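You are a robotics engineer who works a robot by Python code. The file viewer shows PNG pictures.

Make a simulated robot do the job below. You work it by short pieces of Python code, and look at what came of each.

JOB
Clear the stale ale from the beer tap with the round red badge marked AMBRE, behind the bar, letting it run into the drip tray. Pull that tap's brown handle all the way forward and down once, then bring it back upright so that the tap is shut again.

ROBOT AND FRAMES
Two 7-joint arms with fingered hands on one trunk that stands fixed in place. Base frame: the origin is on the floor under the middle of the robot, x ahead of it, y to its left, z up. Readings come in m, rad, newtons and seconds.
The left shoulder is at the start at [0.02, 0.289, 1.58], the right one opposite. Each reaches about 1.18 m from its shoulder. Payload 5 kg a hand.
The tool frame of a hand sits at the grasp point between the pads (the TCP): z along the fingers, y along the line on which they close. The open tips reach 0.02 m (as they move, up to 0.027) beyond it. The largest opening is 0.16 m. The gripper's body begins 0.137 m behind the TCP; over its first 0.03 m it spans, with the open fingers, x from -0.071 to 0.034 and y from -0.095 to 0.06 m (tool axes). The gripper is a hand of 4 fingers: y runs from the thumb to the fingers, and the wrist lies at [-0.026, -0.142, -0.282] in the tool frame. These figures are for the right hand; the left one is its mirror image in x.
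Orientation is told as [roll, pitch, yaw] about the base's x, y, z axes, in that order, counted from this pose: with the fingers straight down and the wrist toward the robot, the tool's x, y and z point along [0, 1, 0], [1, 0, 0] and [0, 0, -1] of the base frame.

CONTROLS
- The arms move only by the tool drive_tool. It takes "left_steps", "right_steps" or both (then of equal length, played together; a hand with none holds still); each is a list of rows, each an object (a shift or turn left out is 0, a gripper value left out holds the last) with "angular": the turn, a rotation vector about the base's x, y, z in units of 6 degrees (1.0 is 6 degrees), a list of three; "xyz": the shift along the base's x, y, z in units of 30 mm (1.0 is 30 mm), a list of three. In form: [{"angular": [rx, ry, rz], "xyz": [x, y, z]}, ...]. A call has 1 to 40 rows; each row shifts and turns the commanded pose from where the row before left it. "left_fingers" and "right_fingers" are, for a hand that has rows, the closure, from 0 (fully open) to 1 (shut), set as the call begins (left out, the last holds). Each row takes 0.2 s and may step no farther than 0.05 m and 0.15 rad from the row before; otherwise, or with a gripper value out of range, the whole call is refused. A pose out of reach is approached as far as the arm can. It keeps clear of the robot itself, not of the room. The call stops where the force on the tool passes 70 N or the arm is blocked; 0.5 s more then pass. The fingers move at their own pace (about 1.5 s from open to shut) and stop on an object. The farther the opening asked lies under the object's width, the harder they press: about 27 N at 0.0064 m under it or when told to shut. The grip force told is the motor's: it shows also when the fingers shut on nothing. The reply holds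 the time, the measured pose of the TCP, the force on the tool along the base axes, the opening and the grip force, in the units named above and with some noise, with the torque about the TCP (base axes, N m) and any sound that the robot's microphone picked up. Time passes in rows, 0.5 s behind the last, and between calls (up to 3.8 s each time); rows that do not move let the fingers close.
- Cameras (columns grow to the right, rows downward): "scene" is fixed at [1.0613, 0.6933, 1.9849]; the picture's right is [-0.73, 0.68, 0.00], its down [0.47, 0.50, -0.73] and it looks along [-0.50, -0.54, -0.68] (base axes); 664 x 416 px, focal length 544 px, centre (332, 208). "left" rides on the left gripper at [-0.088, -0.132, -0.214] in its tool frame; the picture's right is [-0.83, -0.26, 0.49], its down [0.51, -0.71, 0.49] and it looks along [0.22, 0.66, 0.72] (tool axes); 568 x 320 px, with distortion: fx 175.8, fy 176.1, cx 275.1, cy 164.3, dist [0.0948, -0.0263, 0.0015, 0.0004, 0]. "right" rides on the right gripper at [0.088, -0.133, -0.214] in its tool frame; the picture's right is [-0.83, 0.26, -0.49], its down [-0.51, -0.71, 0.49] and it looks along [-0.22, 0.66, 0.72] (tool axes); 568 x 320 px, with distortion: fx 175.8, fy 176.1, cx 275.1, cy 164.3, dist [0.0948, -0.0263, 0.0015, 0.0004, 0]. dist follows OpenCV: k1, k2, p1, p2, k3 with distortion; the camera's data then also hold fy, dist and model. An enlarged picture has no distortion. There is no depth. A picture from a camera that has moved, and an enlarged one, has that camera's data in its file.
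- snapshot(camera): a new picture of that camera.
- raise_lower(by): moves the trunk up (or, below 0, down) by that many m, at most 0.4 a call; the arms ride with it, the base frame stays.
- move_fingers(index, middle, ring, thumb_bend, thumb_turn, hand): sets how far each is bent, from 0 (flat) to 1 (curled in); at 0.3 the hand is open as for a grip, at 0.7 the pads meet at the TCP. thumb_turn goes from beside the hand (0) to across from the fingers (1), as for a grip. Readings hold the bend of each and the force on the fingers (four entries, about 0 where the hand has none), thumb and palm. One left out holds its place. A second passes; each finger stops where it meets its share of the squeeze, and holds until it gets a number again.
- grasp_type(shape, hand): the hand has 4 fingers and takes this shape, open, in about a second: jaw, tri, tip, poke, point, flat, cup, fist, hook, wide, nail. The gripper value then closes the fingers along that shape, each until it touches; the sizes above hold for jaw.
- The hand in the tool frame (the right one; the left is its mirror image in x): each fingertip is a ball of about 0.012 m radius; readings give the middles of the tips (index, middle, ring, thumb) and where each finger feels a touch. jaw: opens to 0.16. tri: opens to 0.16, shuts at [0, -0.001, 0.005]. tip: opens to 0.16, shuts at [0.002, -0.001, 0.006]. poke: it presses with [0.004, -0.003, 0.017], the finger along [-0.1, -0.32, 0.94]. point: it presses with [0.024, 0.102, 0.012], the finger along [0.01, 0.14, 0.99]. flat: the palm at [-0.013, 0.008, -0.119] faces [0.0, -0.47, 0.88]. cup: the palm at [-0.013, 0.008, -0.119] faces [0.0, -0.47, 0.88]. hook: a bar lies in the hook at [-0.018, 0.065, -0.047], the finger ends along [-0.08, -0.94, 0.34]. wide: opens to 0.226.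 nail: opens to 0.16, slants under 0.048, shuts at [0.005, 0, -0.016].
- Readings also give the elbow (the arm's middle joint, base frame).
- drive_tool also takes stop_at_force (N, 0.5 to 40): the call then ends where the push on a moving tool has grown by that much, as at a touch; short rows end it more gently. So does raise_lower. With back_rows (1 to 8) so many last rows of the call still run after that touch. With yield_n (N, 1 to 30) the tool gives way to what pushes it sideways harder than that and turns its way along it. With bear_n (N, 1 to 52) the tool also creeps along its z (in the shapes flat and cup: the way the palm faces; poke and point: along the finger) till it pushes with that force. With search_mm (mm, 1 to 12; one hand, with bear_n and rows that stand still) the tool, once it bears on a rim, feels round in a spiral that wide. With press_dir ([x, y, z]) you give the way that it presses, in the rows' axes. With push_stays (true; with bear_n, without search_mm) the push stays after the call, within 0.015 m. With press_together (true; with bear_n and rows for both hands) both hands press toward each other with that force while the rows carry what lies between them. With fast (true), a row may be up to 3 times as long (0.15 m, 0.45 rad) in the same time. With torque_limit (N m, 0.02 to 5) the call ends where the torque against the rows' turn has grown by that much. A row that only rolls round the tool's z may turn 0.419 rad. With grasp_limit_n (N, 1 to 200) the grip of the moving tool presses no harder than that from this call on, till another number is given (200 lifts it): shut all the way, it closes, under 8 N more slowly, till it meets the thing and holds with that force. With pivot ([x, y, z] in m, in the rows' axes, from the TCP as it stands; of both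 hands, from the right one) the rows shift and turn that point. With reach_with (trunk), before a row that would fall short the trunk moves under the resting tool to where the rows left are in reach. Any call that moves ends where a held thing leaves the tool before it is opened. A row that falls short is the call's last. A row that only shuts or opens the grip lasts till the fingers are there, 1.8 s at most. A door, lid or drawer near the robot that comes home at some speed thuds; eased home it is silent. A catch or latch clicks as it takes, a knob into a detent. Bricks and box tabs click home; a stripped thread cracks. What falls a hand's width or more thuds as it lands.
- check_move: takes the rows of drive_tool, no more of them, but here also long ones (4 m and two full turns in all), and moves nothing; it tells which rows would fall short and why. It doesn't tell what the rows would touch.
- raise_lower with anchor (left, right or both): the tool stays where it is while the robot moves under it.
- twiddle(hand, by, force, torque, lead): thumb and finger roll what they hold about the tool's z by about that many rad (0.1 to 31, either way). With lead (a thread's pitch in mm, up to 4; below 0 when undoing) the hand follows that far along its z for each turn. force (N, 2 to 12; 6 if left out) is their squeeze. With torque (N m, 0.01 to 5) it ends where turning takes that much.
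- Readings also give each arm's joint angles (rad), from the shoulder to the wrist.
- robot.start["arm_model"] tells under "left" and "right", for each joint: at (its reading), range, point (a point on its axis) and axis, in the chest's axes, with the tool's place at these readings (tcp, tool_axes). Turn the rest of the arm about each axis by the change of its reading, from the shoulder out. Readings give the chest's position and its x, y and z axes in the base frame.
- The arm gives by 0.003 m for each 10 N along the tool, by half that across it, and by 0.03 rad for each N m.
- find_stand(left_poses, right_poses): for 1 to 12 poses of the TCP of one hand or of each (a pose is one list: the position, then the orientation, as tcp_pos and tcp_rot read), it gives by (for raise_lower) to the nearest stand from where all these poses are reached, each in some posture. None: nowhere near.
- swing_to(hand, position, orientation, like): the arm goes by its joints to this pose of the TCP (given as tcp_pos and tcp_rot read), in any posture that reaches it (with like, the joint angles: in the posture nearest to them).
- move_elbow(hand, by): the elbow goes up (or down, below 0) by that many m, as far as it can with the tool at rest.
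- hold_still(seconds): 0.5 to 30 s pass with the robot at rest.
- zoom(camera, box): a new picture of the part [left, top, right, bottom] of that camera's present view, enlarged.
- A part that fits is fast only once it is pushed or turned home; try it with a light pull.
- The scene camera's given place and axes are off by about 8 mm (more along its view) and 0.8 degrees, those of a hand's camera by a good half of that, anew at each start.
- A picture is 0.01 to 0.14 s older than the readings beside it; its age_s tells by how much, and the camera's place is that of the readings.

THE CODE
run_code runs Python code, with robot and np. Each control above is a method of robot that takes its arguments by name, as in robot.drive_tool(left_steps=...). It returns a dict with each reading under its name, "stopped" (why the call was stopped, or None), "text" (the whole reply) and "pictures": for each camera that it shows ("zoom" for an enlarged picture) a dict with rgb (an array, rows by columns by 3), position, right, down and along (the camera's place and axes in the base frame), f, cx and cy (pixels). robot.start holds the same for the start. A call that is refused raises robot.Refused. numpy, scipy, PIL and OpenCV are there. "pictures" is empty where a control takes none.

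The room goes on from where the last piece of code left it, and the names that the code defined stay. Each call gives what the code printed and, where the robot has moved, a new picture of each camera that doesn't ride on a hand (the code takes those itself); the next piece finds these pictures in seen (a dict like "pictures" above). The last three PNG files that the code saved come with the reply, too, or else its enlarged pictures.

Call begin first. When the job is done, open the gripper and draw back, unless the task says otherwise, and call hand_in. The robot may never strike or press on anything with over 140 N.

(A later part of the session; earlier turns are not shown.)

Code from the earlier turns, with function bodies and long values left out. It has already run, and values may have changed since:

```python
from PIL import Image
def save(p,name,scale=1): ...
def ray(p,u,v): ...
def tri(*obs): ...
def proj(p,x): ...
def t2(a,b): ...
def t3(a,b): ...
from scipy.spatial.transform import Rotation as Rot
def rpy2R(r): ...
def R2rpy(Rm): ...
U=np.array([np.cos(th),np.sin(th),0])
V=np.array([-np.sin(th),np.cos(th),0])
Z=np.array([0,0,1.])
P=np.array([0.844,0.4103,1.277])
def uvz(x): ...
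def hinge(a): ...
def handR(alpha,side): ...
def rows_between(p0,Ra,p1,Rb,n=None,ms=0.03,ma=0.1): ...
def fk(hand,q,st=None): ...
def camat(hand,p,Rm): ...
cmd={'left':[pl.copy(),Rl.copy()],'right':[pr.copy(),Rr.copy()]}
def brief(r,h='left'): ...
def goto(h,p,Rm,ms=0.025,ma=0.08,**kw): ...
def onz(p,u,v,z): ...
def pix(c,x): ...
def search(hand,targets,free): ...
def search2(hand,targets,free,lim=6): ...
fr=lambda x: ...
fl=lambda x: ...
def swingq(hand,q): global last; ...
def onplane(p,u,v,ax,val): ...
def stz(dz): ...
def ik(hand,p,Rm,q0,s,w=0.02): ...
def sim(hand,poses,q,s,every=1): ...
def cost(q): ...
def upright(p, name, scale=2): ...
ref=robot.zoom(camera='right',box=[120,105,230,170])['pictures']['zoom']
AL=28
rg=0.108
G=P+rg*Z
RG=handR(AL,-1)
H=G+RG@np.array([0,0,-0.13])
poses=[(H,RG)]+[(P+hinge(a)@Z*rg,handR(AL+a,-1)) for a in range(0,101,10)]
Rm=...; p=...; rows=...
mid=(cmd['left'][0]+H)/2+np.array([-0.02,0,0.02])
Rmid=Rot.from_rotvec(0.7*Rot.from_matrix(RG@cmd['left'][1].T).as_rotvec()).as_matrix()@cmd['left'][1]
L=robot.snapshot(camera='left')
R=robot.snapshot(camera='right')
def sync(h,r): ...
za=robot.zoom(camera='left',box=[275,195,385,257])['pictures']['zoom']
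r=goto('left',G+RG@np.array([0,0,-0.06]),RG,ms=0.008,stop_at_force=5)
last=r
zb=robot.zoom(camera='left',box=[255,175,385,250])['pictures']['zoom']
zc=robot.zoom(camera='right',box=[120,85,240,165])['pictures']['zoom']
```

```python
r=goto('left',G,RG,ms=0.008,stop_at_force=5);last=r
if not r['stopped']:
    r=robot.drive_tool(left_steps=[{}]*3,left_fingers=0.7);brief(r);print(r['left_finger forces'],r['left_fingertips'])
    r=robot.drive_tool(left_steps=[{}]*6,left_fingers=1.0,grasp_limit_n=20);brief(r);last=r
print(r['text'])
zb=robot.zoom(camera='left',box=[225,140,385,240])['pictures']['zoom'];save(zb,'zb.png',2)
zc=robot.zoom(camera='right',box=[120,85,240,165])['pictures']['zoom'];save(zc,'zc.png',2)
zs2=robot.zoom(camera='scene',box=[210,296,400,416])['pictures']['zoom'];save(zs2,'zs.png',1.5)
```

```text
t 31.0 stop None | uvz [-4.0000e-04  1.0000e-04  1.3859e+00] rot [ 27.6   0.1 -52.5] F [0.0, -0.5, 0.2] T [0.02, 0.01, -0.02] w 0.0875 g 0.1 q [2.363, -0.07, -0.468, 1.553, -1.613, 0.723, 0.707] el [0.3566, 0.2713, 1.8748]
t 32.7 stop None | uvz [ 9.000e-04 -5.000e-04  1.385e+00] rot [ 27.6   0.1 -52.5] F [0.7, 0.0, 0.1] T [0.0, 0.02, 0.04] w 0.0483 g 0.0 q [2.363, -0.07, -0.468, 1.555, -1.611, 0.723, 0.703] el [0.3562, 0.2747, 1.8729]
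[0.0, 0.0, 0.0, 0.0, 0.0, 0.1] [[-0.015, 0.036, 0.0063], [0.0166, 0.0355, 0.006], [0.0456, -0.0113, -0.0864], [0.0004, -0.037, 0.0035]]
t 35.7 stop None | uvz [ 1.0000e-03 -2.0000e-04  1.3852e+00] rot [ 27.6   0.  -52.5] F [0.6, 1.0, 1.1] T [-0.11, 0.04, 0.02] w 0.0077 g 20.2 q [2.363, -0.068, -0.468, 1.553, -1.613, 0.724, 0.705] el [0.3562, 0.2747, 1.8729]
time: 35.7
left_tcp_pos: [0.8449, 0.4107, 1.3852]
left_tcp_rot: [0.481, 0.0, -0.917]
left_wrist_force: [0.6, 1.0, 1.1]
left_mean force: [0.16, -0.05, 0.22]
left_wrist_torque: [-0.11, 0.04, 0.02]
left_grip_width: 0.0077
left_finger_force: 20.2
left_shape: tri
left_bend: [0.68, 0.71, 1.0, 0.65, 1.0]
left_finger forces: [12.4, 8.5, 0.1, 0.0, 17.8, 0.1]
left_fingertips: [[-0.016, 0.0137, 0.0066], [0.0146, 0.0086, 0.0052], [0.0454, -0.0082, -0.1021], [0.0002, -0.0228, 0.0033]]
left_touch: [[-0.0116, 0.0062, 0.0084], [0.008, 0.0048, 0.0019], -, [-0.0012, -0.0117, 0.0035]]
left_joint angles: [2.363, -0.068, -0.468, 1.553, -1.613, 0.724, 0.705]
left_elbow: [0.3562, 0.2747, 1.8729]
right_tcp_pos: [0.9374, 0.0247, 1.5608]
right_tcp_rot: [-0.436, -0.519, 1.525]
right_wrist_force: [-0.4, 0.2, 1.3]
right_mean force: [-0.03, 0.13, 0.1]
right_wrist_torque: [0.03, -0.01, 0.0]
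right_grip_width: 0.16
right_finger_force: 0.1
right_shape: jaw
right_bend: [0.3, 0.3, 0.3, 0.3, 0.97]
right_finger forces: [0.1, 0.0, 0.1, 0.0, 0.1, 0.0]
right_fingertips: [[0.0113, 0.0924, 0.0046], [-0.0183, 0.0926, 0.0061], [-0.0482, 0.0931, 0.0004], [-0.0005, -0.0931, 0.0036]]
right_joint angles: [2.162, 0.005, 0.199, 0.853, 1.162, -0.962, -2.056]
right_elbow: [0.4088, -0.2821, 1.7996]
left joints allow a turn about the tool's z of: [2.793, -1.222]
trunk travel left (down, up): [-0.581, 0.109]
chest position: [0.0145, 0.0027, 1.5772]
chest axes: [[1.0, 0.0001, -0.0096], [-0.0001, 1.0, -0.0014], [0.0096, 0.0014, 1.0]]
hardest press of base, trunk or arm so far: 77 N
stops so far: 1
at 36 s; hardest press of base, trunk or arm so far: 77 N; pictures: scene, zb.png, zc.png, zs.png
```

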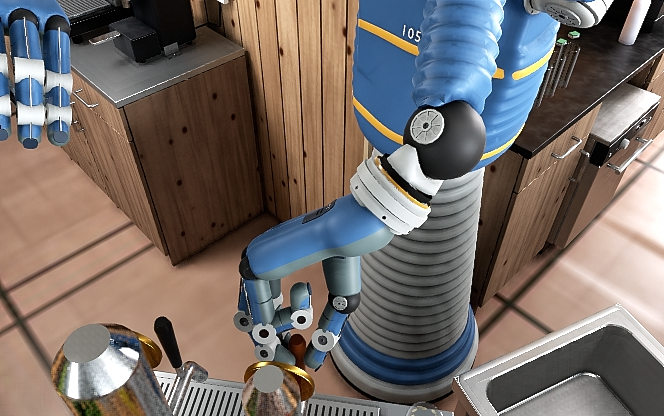

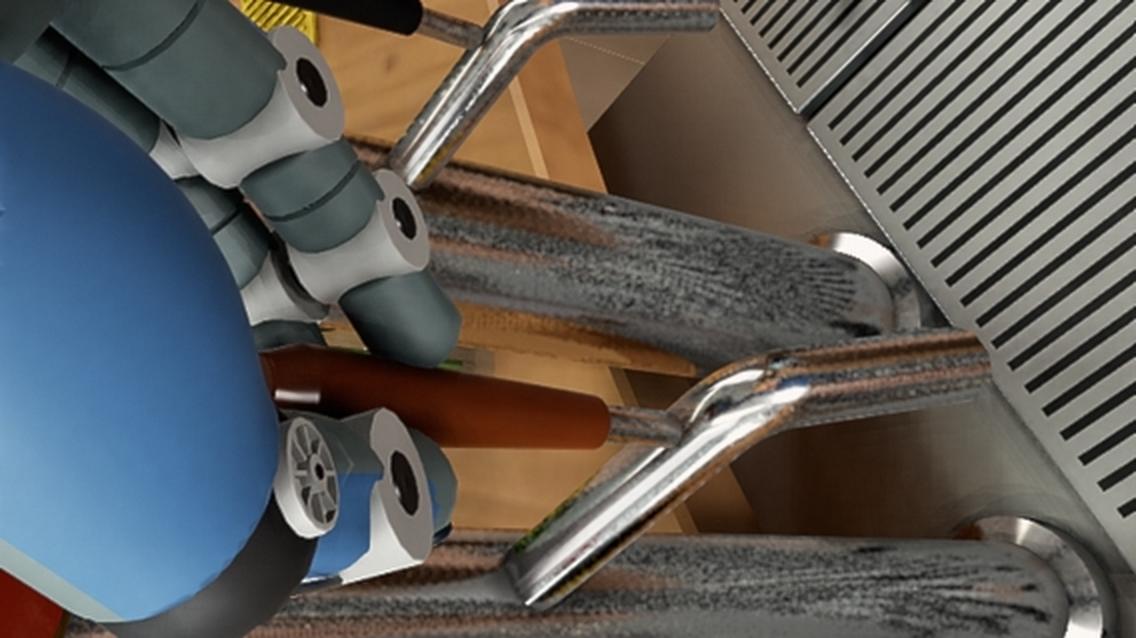

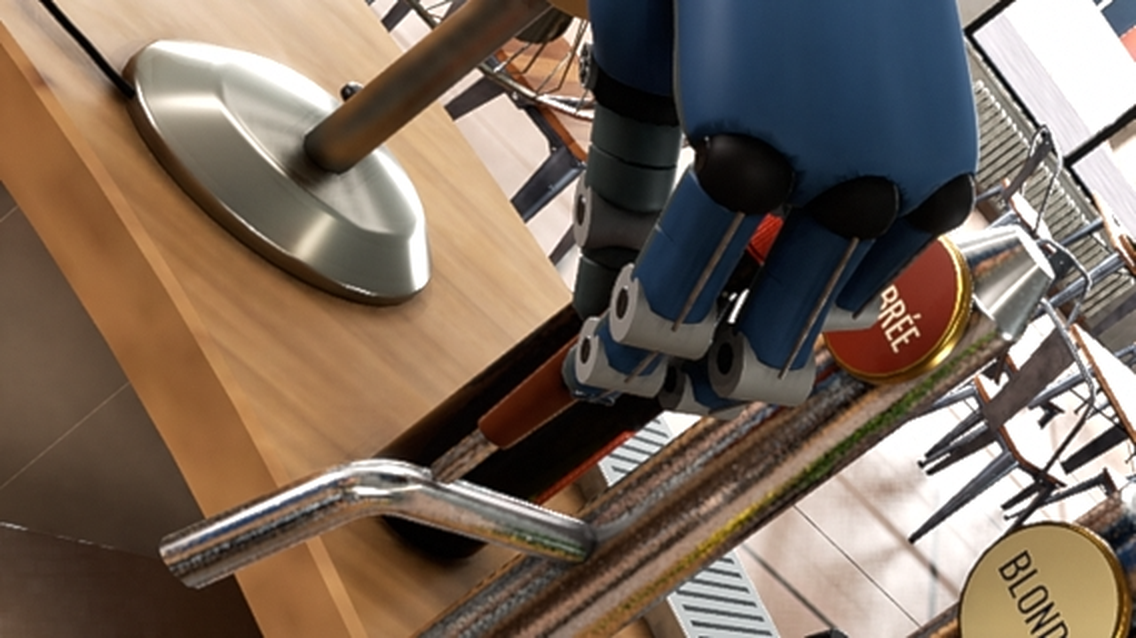

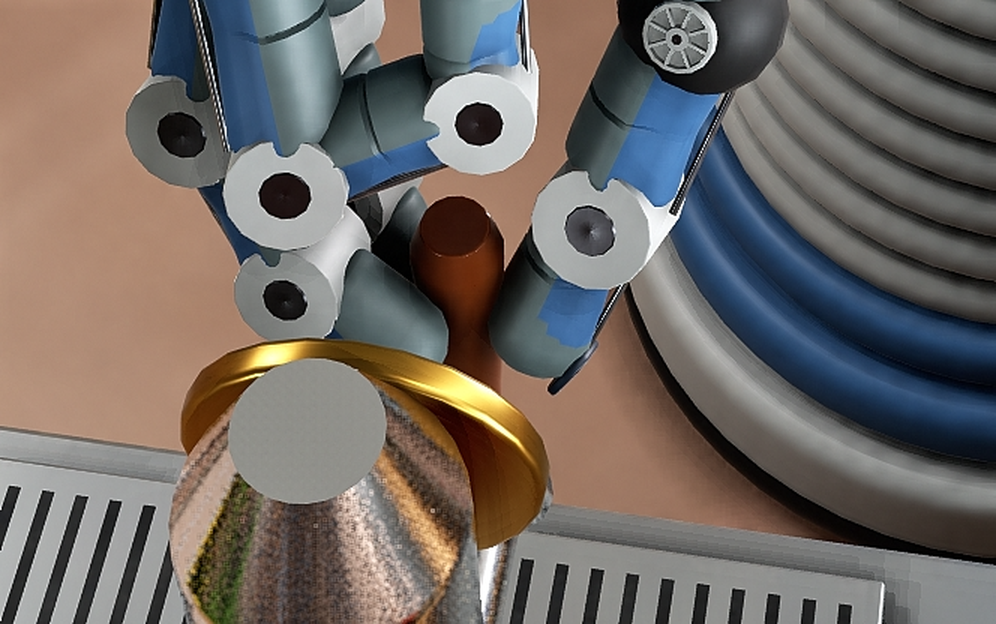

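```python
def pose(a): return P+hinge(a)@Z*rg, handR(AL+a,-1)
def ang(r):
    d=np.array(r['left_tcp_pos'])-P;return np.degrees(np.arctan2(-d@U,d@Z)),np.hypot(d@U,d@Z)
def rep(r):
    a,rad=ang(r);F=np.array(r.get('left_mean force',r['left_wrist_force']));h=hinge(a)
    print('t',r['time'],'ang %.1f rad %.4f v %.4f'%(a,rad,uvz(r['left_tcp_pos'])[1]),'Ft %.1f Fr %.1f Fv %.1f'%(F@(h@-U),F@(h@Z),F@V),'T',r['left_wrist_torque'],'ff',r['left_finger forces'],'tips',r['left_fingertips'][0],r['left_fingertips'][1],r['left_fingertips'][3],'q',r['left_joint angles'],'el',r['left_elbow'],'stop',r['stopped'])
    for l in r['text'].split('\n'):
        if any(k in l for k in ('lean','sound','heard','click','thud','micro','short')): print('   !!',l)
def arc(a0,a1,step=3,**kw):
    global last
    n=max(1,int(np.ceil(abs(a1-a0)/step)));rows=[];p,Rm=cmd['left']
    for a in np.linspace(a0,a1,n+1)[1:]:
        q,Rq=pose(a);rows+=rows_between(p,Rm,q,Rq,n=1);p,Rm=q,Rq
    r=robot.drive_tool(left_steps=rows,**kw);last=r
    if r['stopped']: sync('left',r)
    else: cmd['left']=[p,Rm]
    rep(r);return r
def views():
    global zb,zc
    zb=robot.zoom(camera='left',box=[225,110,425,240])['pictures']['zoom'];save(zb,'zb.png',2)
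    zc=robot.zoom(camera='right',box=[60,80,240,185])['pictures']['zoom'];save(zc,'zc.png',2)
r=arc(0,10,2.5,stop_at_force=12)
if not r['stopped']: r=arc(10,20,2.5,stop_at_force=10)
views()
```

```text
t 37.0 ang 10.0 rad 0.1095 v 0.0009 Ft -2.8 Fr -0.5 Fv 2.4 T [-0.12, 0.01, 0.07] ff [12.4, 8.8, 0.0, 0.0, 18.1, 0.0] tips [-0.016, 0.0137, 0.0066] [0.0146, 0.0086, 0.0052] [0.0002, -0.0228, 0.0033] q [2.436, -0.098, -0.389, 1.759, -1.225, 0.606, 0.211] el [0.3343, 0.2582, 1.8964] stop None
t 38.3 ang 19.8 rad 0.1085 v 0.0017 Ft -2.2 Fr -0.8 Fv 1.2 T [-0.13, 0.01, 0.01] ff [13.1, 6.7, 0.1, 0.0, 18.0, 0.0] tips [-0.0152, 0.014, 0.0073] [0.0163, 0.0086, 0.0061] [0.0002, -0.0228, 0.0033] q [2.423, -0.23, -0.417, 1.925, -0.784, 0.726, -0.195] el [0.3319, 0.2026, 1.8874] stop None
at 39 s; hardest press of base, trunk or arm so far: 77 N; pictures: scene, zb.png, zc.png
```

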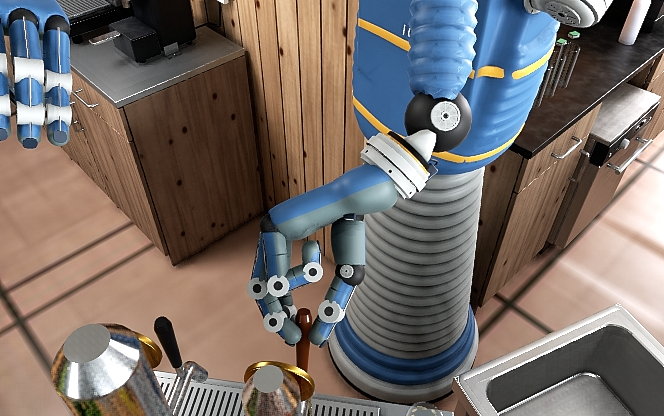

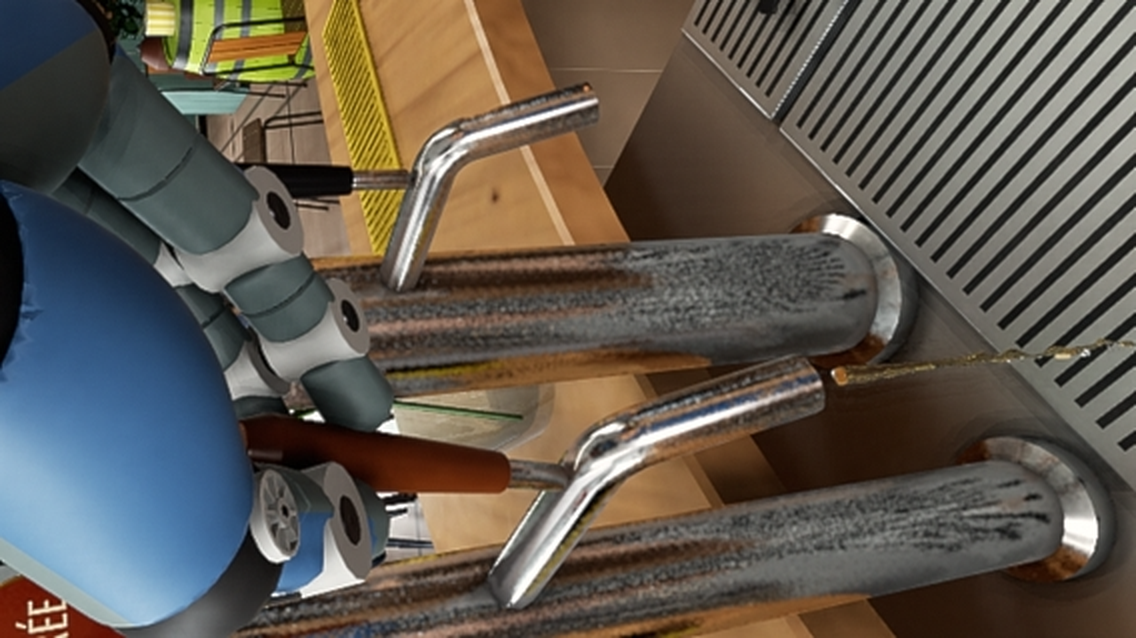

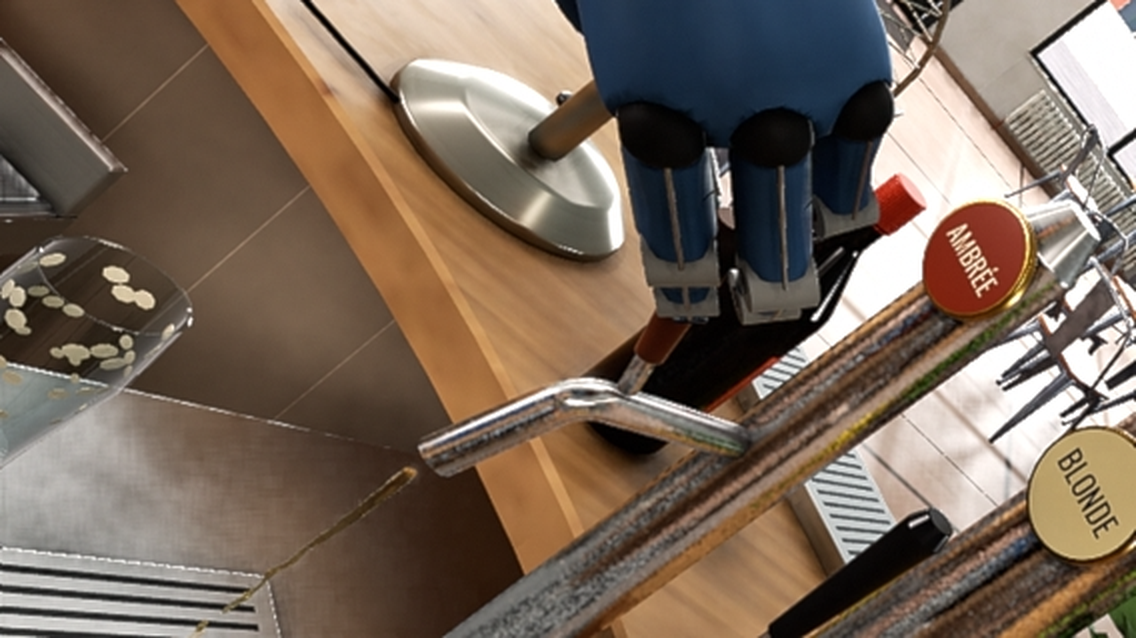

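```python
a=20
for a1 in (40,55,70,85,98):
    r=arc(a,a1,2.5,stop_at_force=7);a=a1
    an,_=ang(r);F=np.array(r['left_wrist_force'])
    if r['stopped'] or np.linalg.norm(F)>10 or 'leant' in r['text']: break
print(r['text'])
views()
```

```text
t 45.0 ang 38.9 rad 0.1091 v -0.0002 Ft -0.8 Fr 1.7 Fv 2.1 T [-0.08, 0.04, -0.04] ff [15.9, 6.6, 0.0, 0.0, 18.7, 0.0] tips [-0.0154, 0.013, 0.006] [0.0161, 0.0107, 0.0061] [0.0004, -0.023, 0.0039] q [2.328, -0.321, -0.319, 2.133, -0.171, 1.073, -0.822] el [0.3541, 0.1594, 1.8485] stop None
t 47.1 ang 51.7 rad 0.1095 v 0.0004 Ft -1.8 Fr 0.7 Fv 0.6 T [-0.12, 0.1, -0.11] ff [16.5, 6.3, 0.1, 0.0, 20.1, 0.0] tips [-0.0154, 0.013, 0.006] [0.0152, 0.0111, 0.0073] [0.0019, -0.0233, 0.0038] q [2.211, -0.244, -0.199, 2.162, 0.035, 1.374, -1.169] el [0.3888, 0.1864, 1.8101] stop stopped in row 6 (left hand): the force on the tool changed by as much as was asked; the commanded pose now lies on the row's line, as far along as the tool got
time: 47.1
left_tcp_pos: [0.7756, 0.3583, 1.3449]
left_tcp_rot: [1.413, -0.003, -0.921]
left_wrist_force: [0.1, 0.8, 1.9]
left_wrist_torque: [-0.12, 0.1, -0.11]
left_grip_width: 0.0076
left_finger_force: 19.9
left_shape: tri
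left_bend: [0.7, 0.7, 1.0, 0.65, 1.0]
left_finger forces: [16.5, 6.3, 0.1, 0.0, 20.1, 0.0]
left_fingertips: [[-0.0154, 0.013, 0.006], [0.0152, 0.0111, 0.0073], [0.045, -0.0064, -0.1039], [0.0019, -0.0233, 0.0038]]
left_touch: [[-0.0099, 0.0062, 0.0091], [0.0086, 0.0035, 0.0023], -, [-0.0001, -0.0129, 0.0035]]
left_joint angles: [2.211, -0.244, -0.199, 2.162, 0.035, 1.374, -1.169]
left_elbow: [0.3888, 0.1864, 1.8101]
right_tcp_pos: [0.9369, 0.0236, 1.5613]
right_tcp_rot: [-0.435, -0.517, 1.524]
right_wrist_force: [0.5, -1.0, 0.1]
right_wrist_torque: [0.01, 0.02, -0.02]
right_grip_width: 0.16
right_finger_force: 0.1
right_shape: jaw
right_bend: [0.3, 0.3, 0.3, 0.3, 0.97]
right_finger forces: [0.0, 0.0, 0.0, 0.0, 0.0, 0.1]
right_fingertips: [[0.0113, 0.0924, 0.0046], [-0.0183, 0.0926, 0.0061], [-0.0482, 0.0931, 0.0004], [-0.0005, -0.0931, 0.0036]]
right_joint angles: [2.161, 0.002, 0.197, 0.848, 1.161, -0.963, -2.051]
right_elbow: [0.41, -0.2852, 1.7997]
left joints allow a turn about the tool's z of: [1.047, -5.934]
trunk travel left (down, up): [-0.581, 0.109]
chest position: [0.0144, 0.0008, 1.5773]
chest axes: [[1.0, -0.0002, -0.0088], [0.0002, 1.0, -0.0005], [0.0088, 0.0005, 1.0]]
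hardest press of base, trunk or arm so far: 77 N
stops so far: 1
stopped in row 6 (left hand): the force on the tool changed by as much as was asked; the commanded pose now lies on the row's line, as far along as the tool got
at 47 s; hardest press of base, trunk or arm so far: 77 N; pictures: scene, zb.png, zc.png
```

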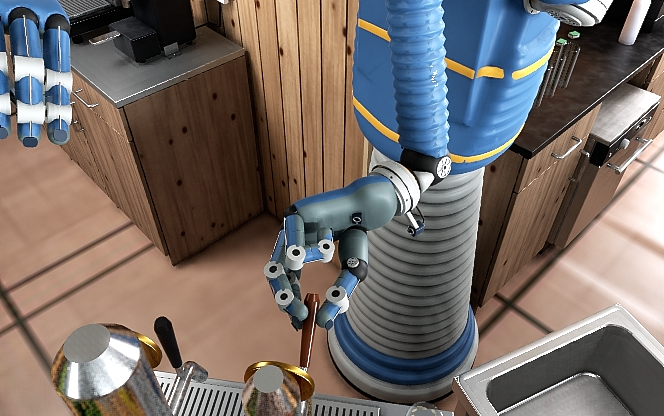

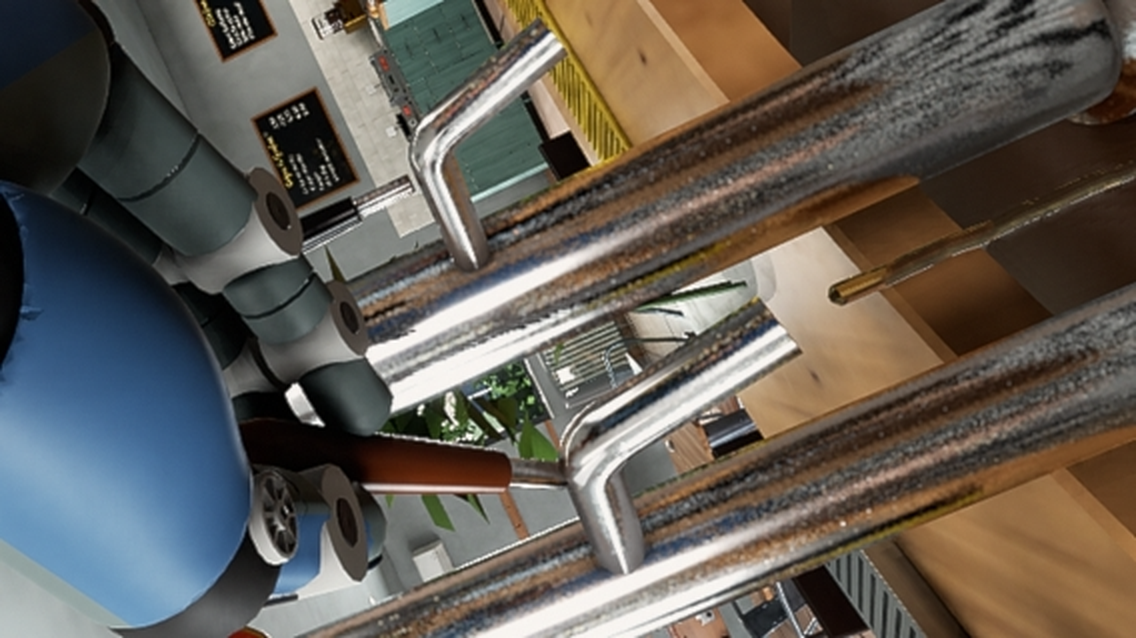

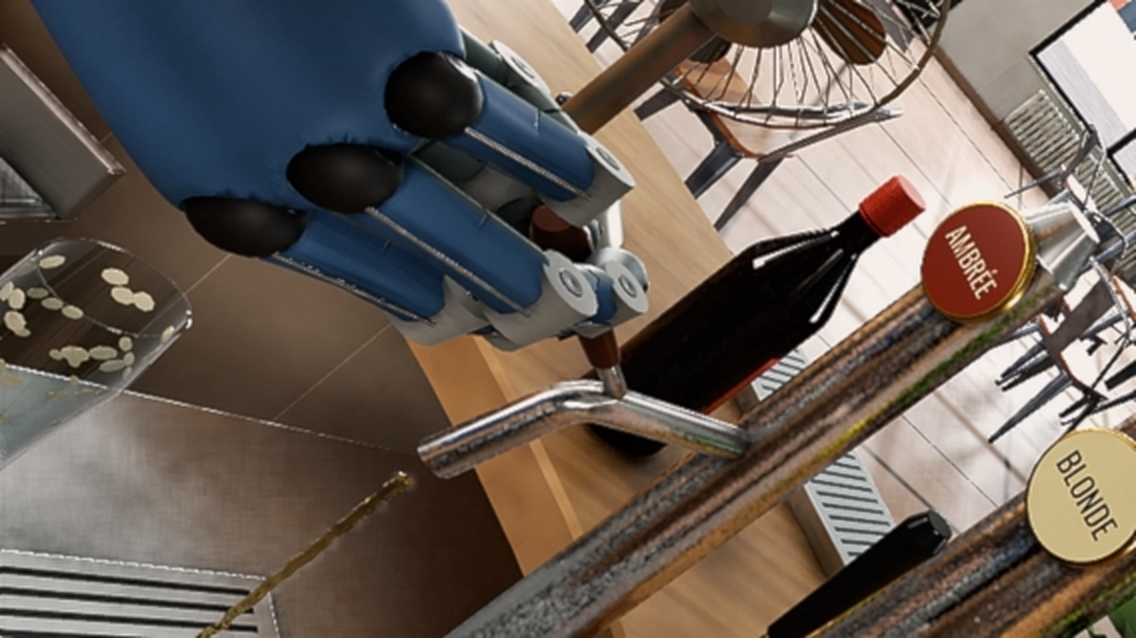

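```python
def nudge(da):
    global last
    p,Rm=cmd['left'];h=hinge(da);q=P+h@(p-P);Rq=h@Rm
    r=robot.drive_tool(left_steps=rows_between(p,Rm,q,Rq,n=1)+[{}]*2);last=r
    cmd['left']=[q,Rq];rep(r);return r
def Ft(r):
    return np.array(r.get('left_mean force',r['left_wrist_force']))@(hinge(ang(r)[0])@-U)
for i in range(5):
    r=nudge(1.0)
    if r['stopped'] or Ft(r)<-9: break
views()
```

```text
t 47.9 ang 51.8 rad 0.1096 v 0.0004 Ft -4.8 Fr 0.8 Fv 1.4 T [-0.06, 0.05, -0.06] ff [15.8, 6.9, 0.0, 0.0, 20.0, 0.1] tips [-0.0154, 0.013, 0.006] [0.0152, 0.0111, 0.0073] [0.0019, -0.0233, 0.0038] q [2.208, -0.227, -0.185, 2.161, 0.035, 1.386, -1.194] el [0.3916, 0.1943, 1.8111] stop None
t 48.6 ang 51.9 rad 0.1096 v 0.0003 Ft -7.3 Fr 0.5 Fv 0.9 T [-0.09, 0.1, -0.07] ff [15.5, 7.9, 0.1, 0.0, 19.2, 0.1] tips [-0.0154, 0.013, 0.006] [0.0152, 0.0119, 0.007] [0.0016, -0.0232, 0.0038] q [2.201, -0.206, -0.169, 2.159, 0.033, 1.408, -1.23] el [0.3942, 0.2032, 1.8074] stop None
t 49.3 ang 52.0 rad 0.1096 v 0.0003 Ft -11.5 Fr 1.7 Fv 0.5 T [-0.11, 0.11, -0.1] ff [15.4, 9.1, 0.0, 0.0, 19.1, 0.1] tips [-0.0154, 0.013, 0.006] [0.0152, 0.0119, 0.007] [0.0016, -0.0231, 0.0057] q [2.194, -0.178, -0.145, 2.155, 0.045, 1.428, -1.279] el [0.3983, 0.2142, 1.8079] stop None
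at 49 s; hardest press of base, trunk or arm so far: 77 N; pictures: scene, zb.png, zc.png
```

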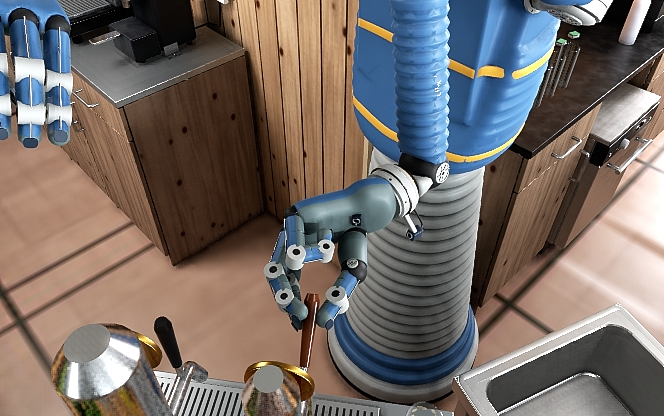

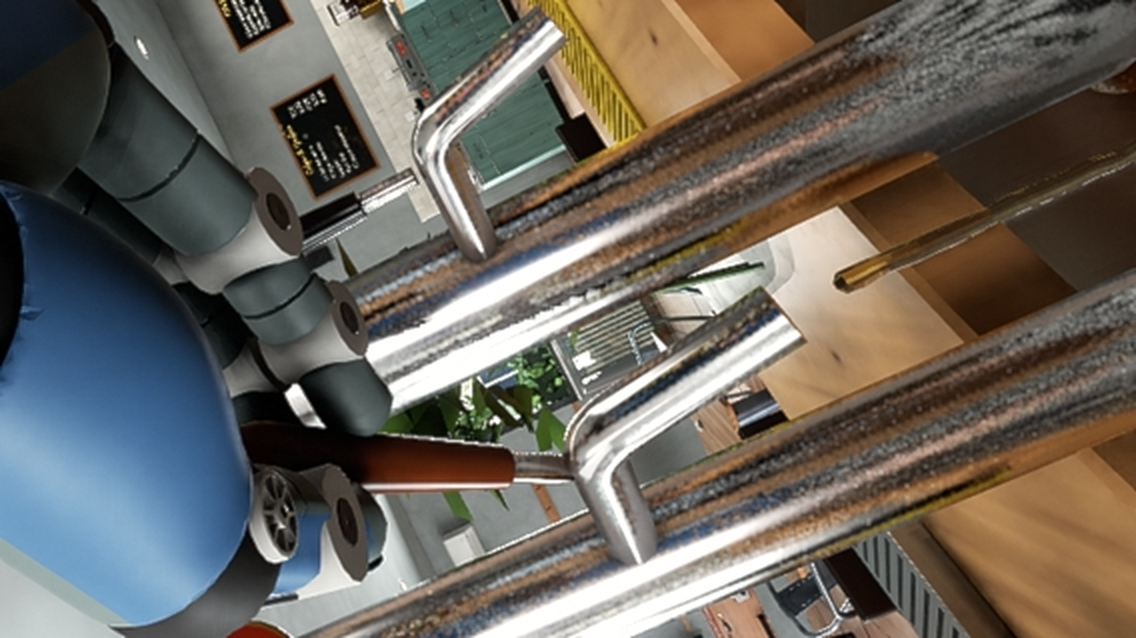

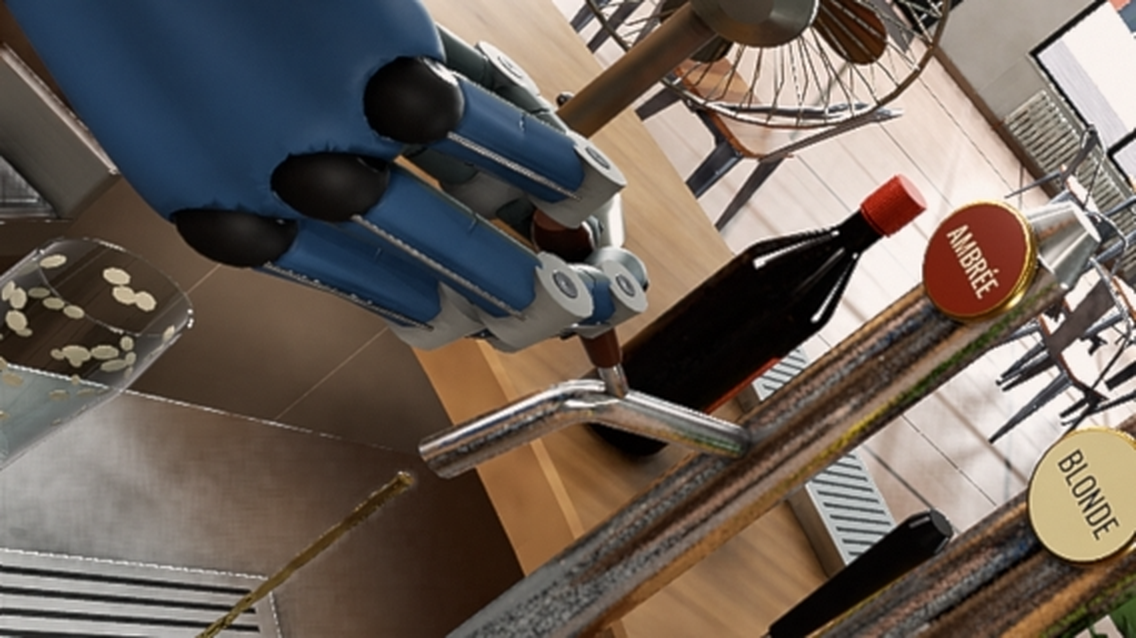

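```python
r=nudge(-3.5)
r=arc(51,25,2.6,stop_at_force=10)
if not r['stopped']: r=arc(25,2,2.5,stop_at_force=8)
if not r['stopped']:
    for i in range(6):
        r=nudge(-1.0)
        if r['stopped'] or Ft(r)>5.5: break
views()
```

```text
t 50.1 ang 51.6 rad 0.1097 v 0.0002 Ft -0.6 Fr 1.5 Fv 1.8 T [0.0, 0.0, -0.06] ff [15.3, 5.1, 0.0, 0.0, 19.9, 0.0] tips [-0.0154, 0.013, 0.006] [0.0153, 0.0112, 0.0067] [0.0013, -0.0232, 0.0058] q [2.241, -0.164, -0.143, 2.161, 0.007, 1.337, -1.251] el [0.3902, 0.2206, 1.8255] stop None
t 52.6 ang 25.3 rad 0.1082 v 0.0007 Ft 3.3 Fr 3.8 Fv 2.9 T [-0.04, 0.09, -0.07] ff [18.0, 3.6, 0.0, 0.1, 21.0, 0.1] tips [-0.0154, 0.013, 0.006] [0.0147, 0.01, 0.0064] [0.0, -0.0239, 0.0045] q [2.508, 0.115, -0.096, 1.979, -0.394, 0.55, -0.963] el [0.3133, 0.3433, 1.9153] stop None
t 55.3 ang 2.0 rad 0.1087 v 0.0010 Ft 2.4 Fr 3.1 Fv 3.2 T [-0.16, 0.04, -0.06] ff [16.8, 4.0, 0.0, 0.0, 20.0, 0.0] tips [-0.016, 0.0134, 0.0059] [0.0147, 0.01, 0.0064] [-0.0008, -0.0227, 0.0049] q [2.428, 0.593, 0.295, 1.585, -0.628, -0.236, -0.927] el [0.2897, 0.5283, 1.8421] stop None
t 55.9 ang 1.2 rad 0.1084 v 0.0004 Ft 3.7 Fr 3.5 Fv 3.5 T [-0.09, 0.01, -0.06] ff [16.3, 3.9, 0.0, 0.0, 20.3, 0.0] tips [-0.016, 0.0134, 0.0059] [0.0147, 0.01, 0.0064] [-0.0008, -0.0227, 0.0049] q [2.417, 0.606, 0.314, 1.566, -0.621, -0.26, -0.93] el [0.2912, 0.5346, 1.8383] stop None
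t 56.7 ang 0.1 rad 0.1080 v 0.0007 Ft 3.9 Fr 2.5 Fv 4.2 T [-0.06, 0.07, -0.06] ff [17.8, 3.7, 0.0, 0.1, 20.8, 0.1] tips [-0.016, 0.0134, 0.0059] [0.0147, 0.01, 0.0064] [-0.0008, -0.0227, 0.0049] q [2.4, 0.623, 0.344, 1.539, -0.613, -0.3, -0.948] el [0.2947, 0.5387, 1.8296] stop None
t 57.4 ang 0.1 rad 0.1086 v 0.0002 Ft 6.1 Fr 3.6 Fv 4.4 T [-0.12, 0.01, -0.02] ff [18.2, 3.0, 0.0, 0.0, 20.7, 0.0] tips [-0.016, 0.0134, 0.0059] [0.0147, 0.01, 0.0064] [-0.0008, -0.0227, 0.0049] q [2.386, 0.637, 0.365, 1.52, -0.606, -0.33, -0.96] el [0.296, 0.5455, 1.8249] stop None
at 57 s; hardest press of base, trunk or arm so far: 77 N; pictures: scene, zb.png, zc.png
```

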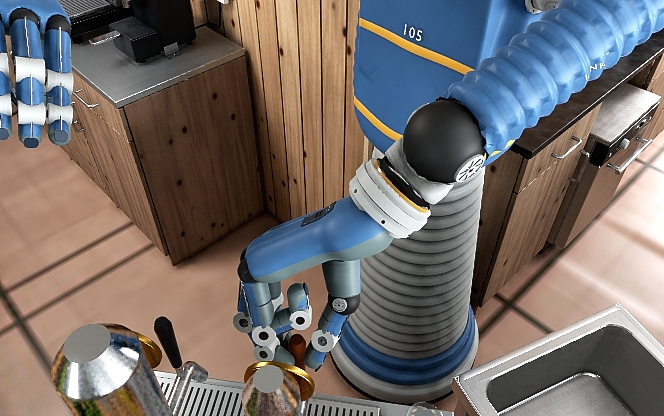

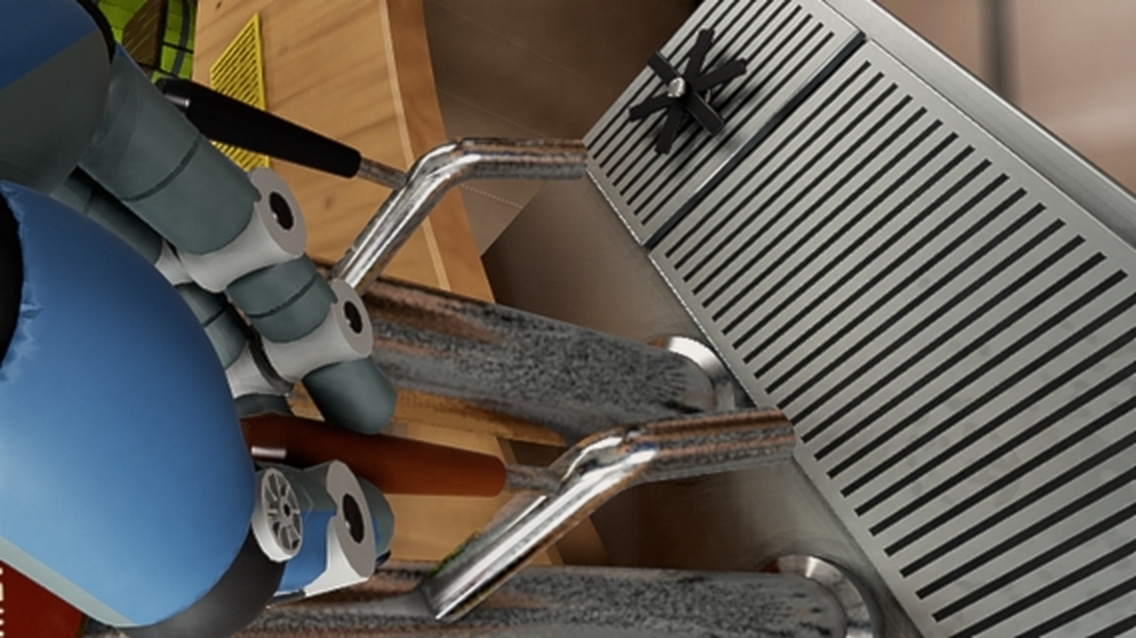

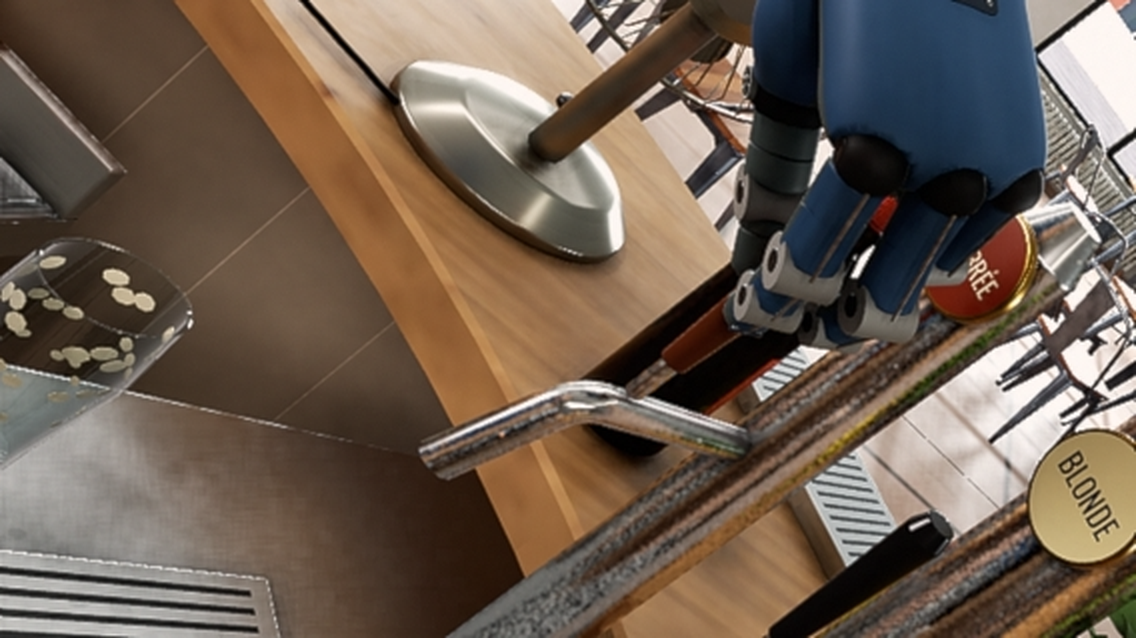

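```python
r=robot.drive_tool(left_steps=[{}]*6,left_fingers=0.45);brief(r);print(r['left_finger forces']);last=r
p,Rm=cmd['left']
r=goto('left',p+Rm@np.array([0,0,-0.07]),Rm,ms=0.008,stop_at_force=4);last=r
print([l for l in r['text'].split('\n') if 'lean' in l or 'hard' in l or 'sound' in l])
zs3=robot.zoom(camera='scene',box=[230,316,370,416])['pictures']['zoom'];save(zs3,'zs.png')
zb=robot.zoom(camera='left',box=[255,175,385,250])['pictures']['zoom'];save(zb,'zb.png',2)
print([(n,(proj(zb,x)*2).round().tolist()) for n,x in (('top',(0.844,0.4103,1.414)),('hbot',(0.8432,0.4105,1.314)))])
```

```text
t 60.6 stop None | uvz [-3.0000e-04  3.0000e-04  1.3851e+00] rot [ 26.    0.  -52.8] F [0.0, 0.0, 1.2] T [0.0, 0.0, 0.0] w 0.0875 g 0.0 q [2.391, 0.639, 0.361, 1.527, -0.606, -0.326, -0.958] el [0.2924, 0.5449, 1.8259]
[0.0, 0.0, 0.0, 0.0, 0.0, 0.1]
t 63.9 stop None | uvz [-2.9300e-02  2.0000e-04  1.4463e+00] rot [ 26.4  -0.1 -52.9] F [-0.5, -0.6, -0.2] T [0.04, -0.05, 0.01] w 0.0875 g 0.2 q [2.529, 0.604, 0.321, 1.593, -0.597, -0.367, -0.901] el [0.2601, 0.5361, 1.866]
['hardest press of base, trunk or arm so far: 77 N']
[('top', [232.0, 345.0]), ('hbot', [582.0, 371.0])]
at 64 s; hardest press of base, trunk or arm so far: 77 N; pictures: scene, zs.png, zb.png
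```

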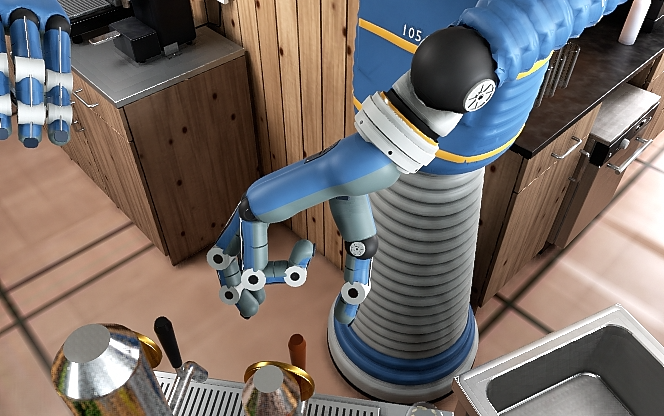

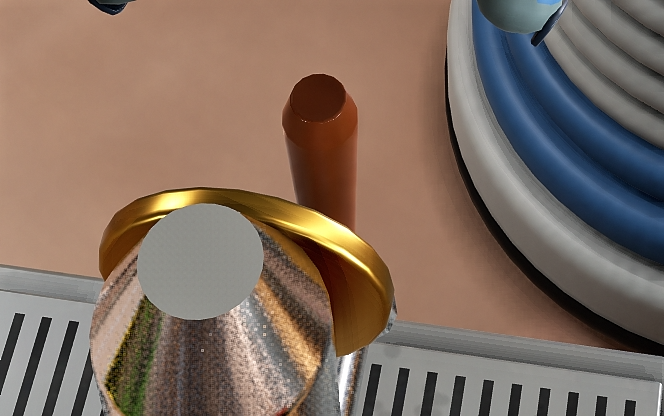

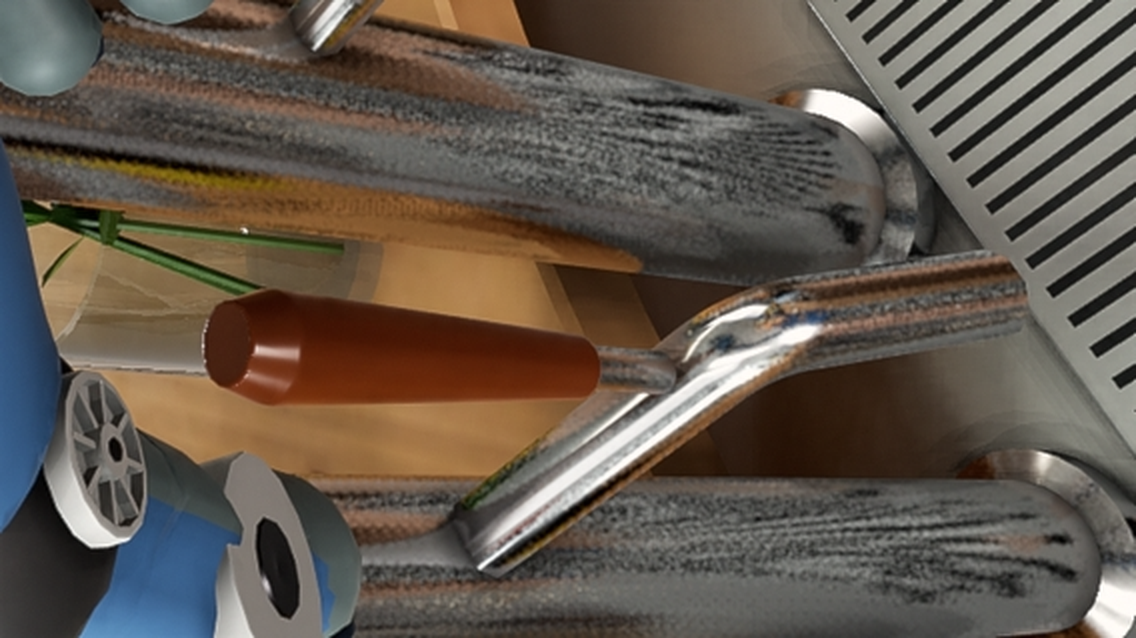

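```python
p,Rm=cmd['left']
r=goto('left',p-0.10*U+0.06*Z,Rm,ms=0.008,stop_at_force=4);last=r
print([l for l in r['text'].split('\n') if 'lean' in l or 'hard' in l or 'sound' in l])
r=robot.drive_tool(left_steps=[{}]*6,left_fingers=0.0,grasp_limit_n=200);brief(r)
r=robot.hold_still(seconds=3);print(r['text'])
fin=robot.zoom(camera='right',box=[120,105,230,170])['pictures']['zoom'];save(fin,'fin.png',2)
R=robot.snapshot(camera='right');save(R['pictures']['right'],'r.png',2)
L=robot.snapshot(camera='left');save(L['pictures']['left'],'l.png',2)
```

```text
t 69.0 stop None | uvz [-1.2960e-01 -1.2000e-03  1.5061e+00] rot [ 26.6   0.  -52.8] F [-0.2, 0.0, -0.2] T [0.03, -0.01, 0.0] w 0.0875 g 0.1 q [2.77, 0.497, 0.232, 1.824, -0.569, -0.325, -0.759] el [0.1944, 0.4945, 1.9352]
['hardest press of base, trunk or arm so far: 77 N']
t 75.1 stop None | uvz [-1.2980e-01 -8.0000e-04  1.5059e+00] rot [ 26.4   0.1 -52.7] F [-0.5, -1.0, -0.2] T [0.0, 0.03, -0.04] w 0.1552 g 0.0 q [2.77, 0.499, 0.234, 1.824, -0.569, -0.328, -0.759] el [0.195, 0.4972, 1.9336]
time: 78.1
left_tcp_pos: [0.7415, 0.3307, 1.5059]
left_tcp_rot: [0.461, 0.004, -0.92]
left_wrist_force: [-0.4, -1.1, 1.1]
left_mean force: [-0.14, 0.05, -0.04]
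left_wrist_torque: [0.0, 0.0, 0.01]
left_grip_width: 0.1552
left_finger_force: 0.2
left_shape: tri
left_bend: [0.32, 0.3, 0.95, 0.24, 0.97]
left_finger forces: [0.0, 0.0, 0.1, 0.0, 0.1, 0.0]
left_fingertips: [[-0.015, 0.0864, 0.0071], [0.0143, 0.0916, 0.0062], [0.045, -0.0111, -0.0871], [-0.0002, -0.0937, 0.0032]]
left_joint angles: [2.77, 0.499, 0.234, 1.824, -0.569, -0.328, -0.759]
left_elbow: [0.195, 0.4972, 1.9336]
right_tcp_pos: [0.9381, 0.0243, 1.5613]
right_tcp_rot: [-0.436, -0.518, 1.524]
right_wrist_force: [-0.8, 0.8, 0.4]
right_mean force: [0.11, -0.14, 0.14]
right_wrist_torque: [0.03, 0.01, 0.03]
right_grip_width: 0.16
right_finger_force: 0.0
right_shape: jaw
right_bend: [0.3, 0.3, 0.3, 0.3, 0.97]
right_finger forces: [0.1, 0.1, 0.0, 0.0, 0.1, 0.1]
right_fingertips: [[0.0113, 0.0924, 0.0046], [-0.0183, 0.0926, 0.0061], [-0.0482, 0.0931, 0.0004], [-0.0005, -0.0931, 0.0036]]
right_joint angles: [2.159, 0.005, 0.201, 0.85, 1.159, -0.962, -2.054]
right_elbow: [0.4124, -0.2851, 1.8012]
trunk travel left (down, up): [-0.581, 0.109]
chest position: [0.0138, 0.0029, 1.5794]
chest axes: [[1.0, 0.0, -0.0087], [0.0, 1.0, -0.0017], [0.0087, 0.0017, 1.0]]
hardest press of base, trunk or arm so far: 77 N
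stops so far: 1
at 78 s; hardest press of base, trunk or arm so far: 77 N; pictures: scene, fin.png, r.png, l.png
```

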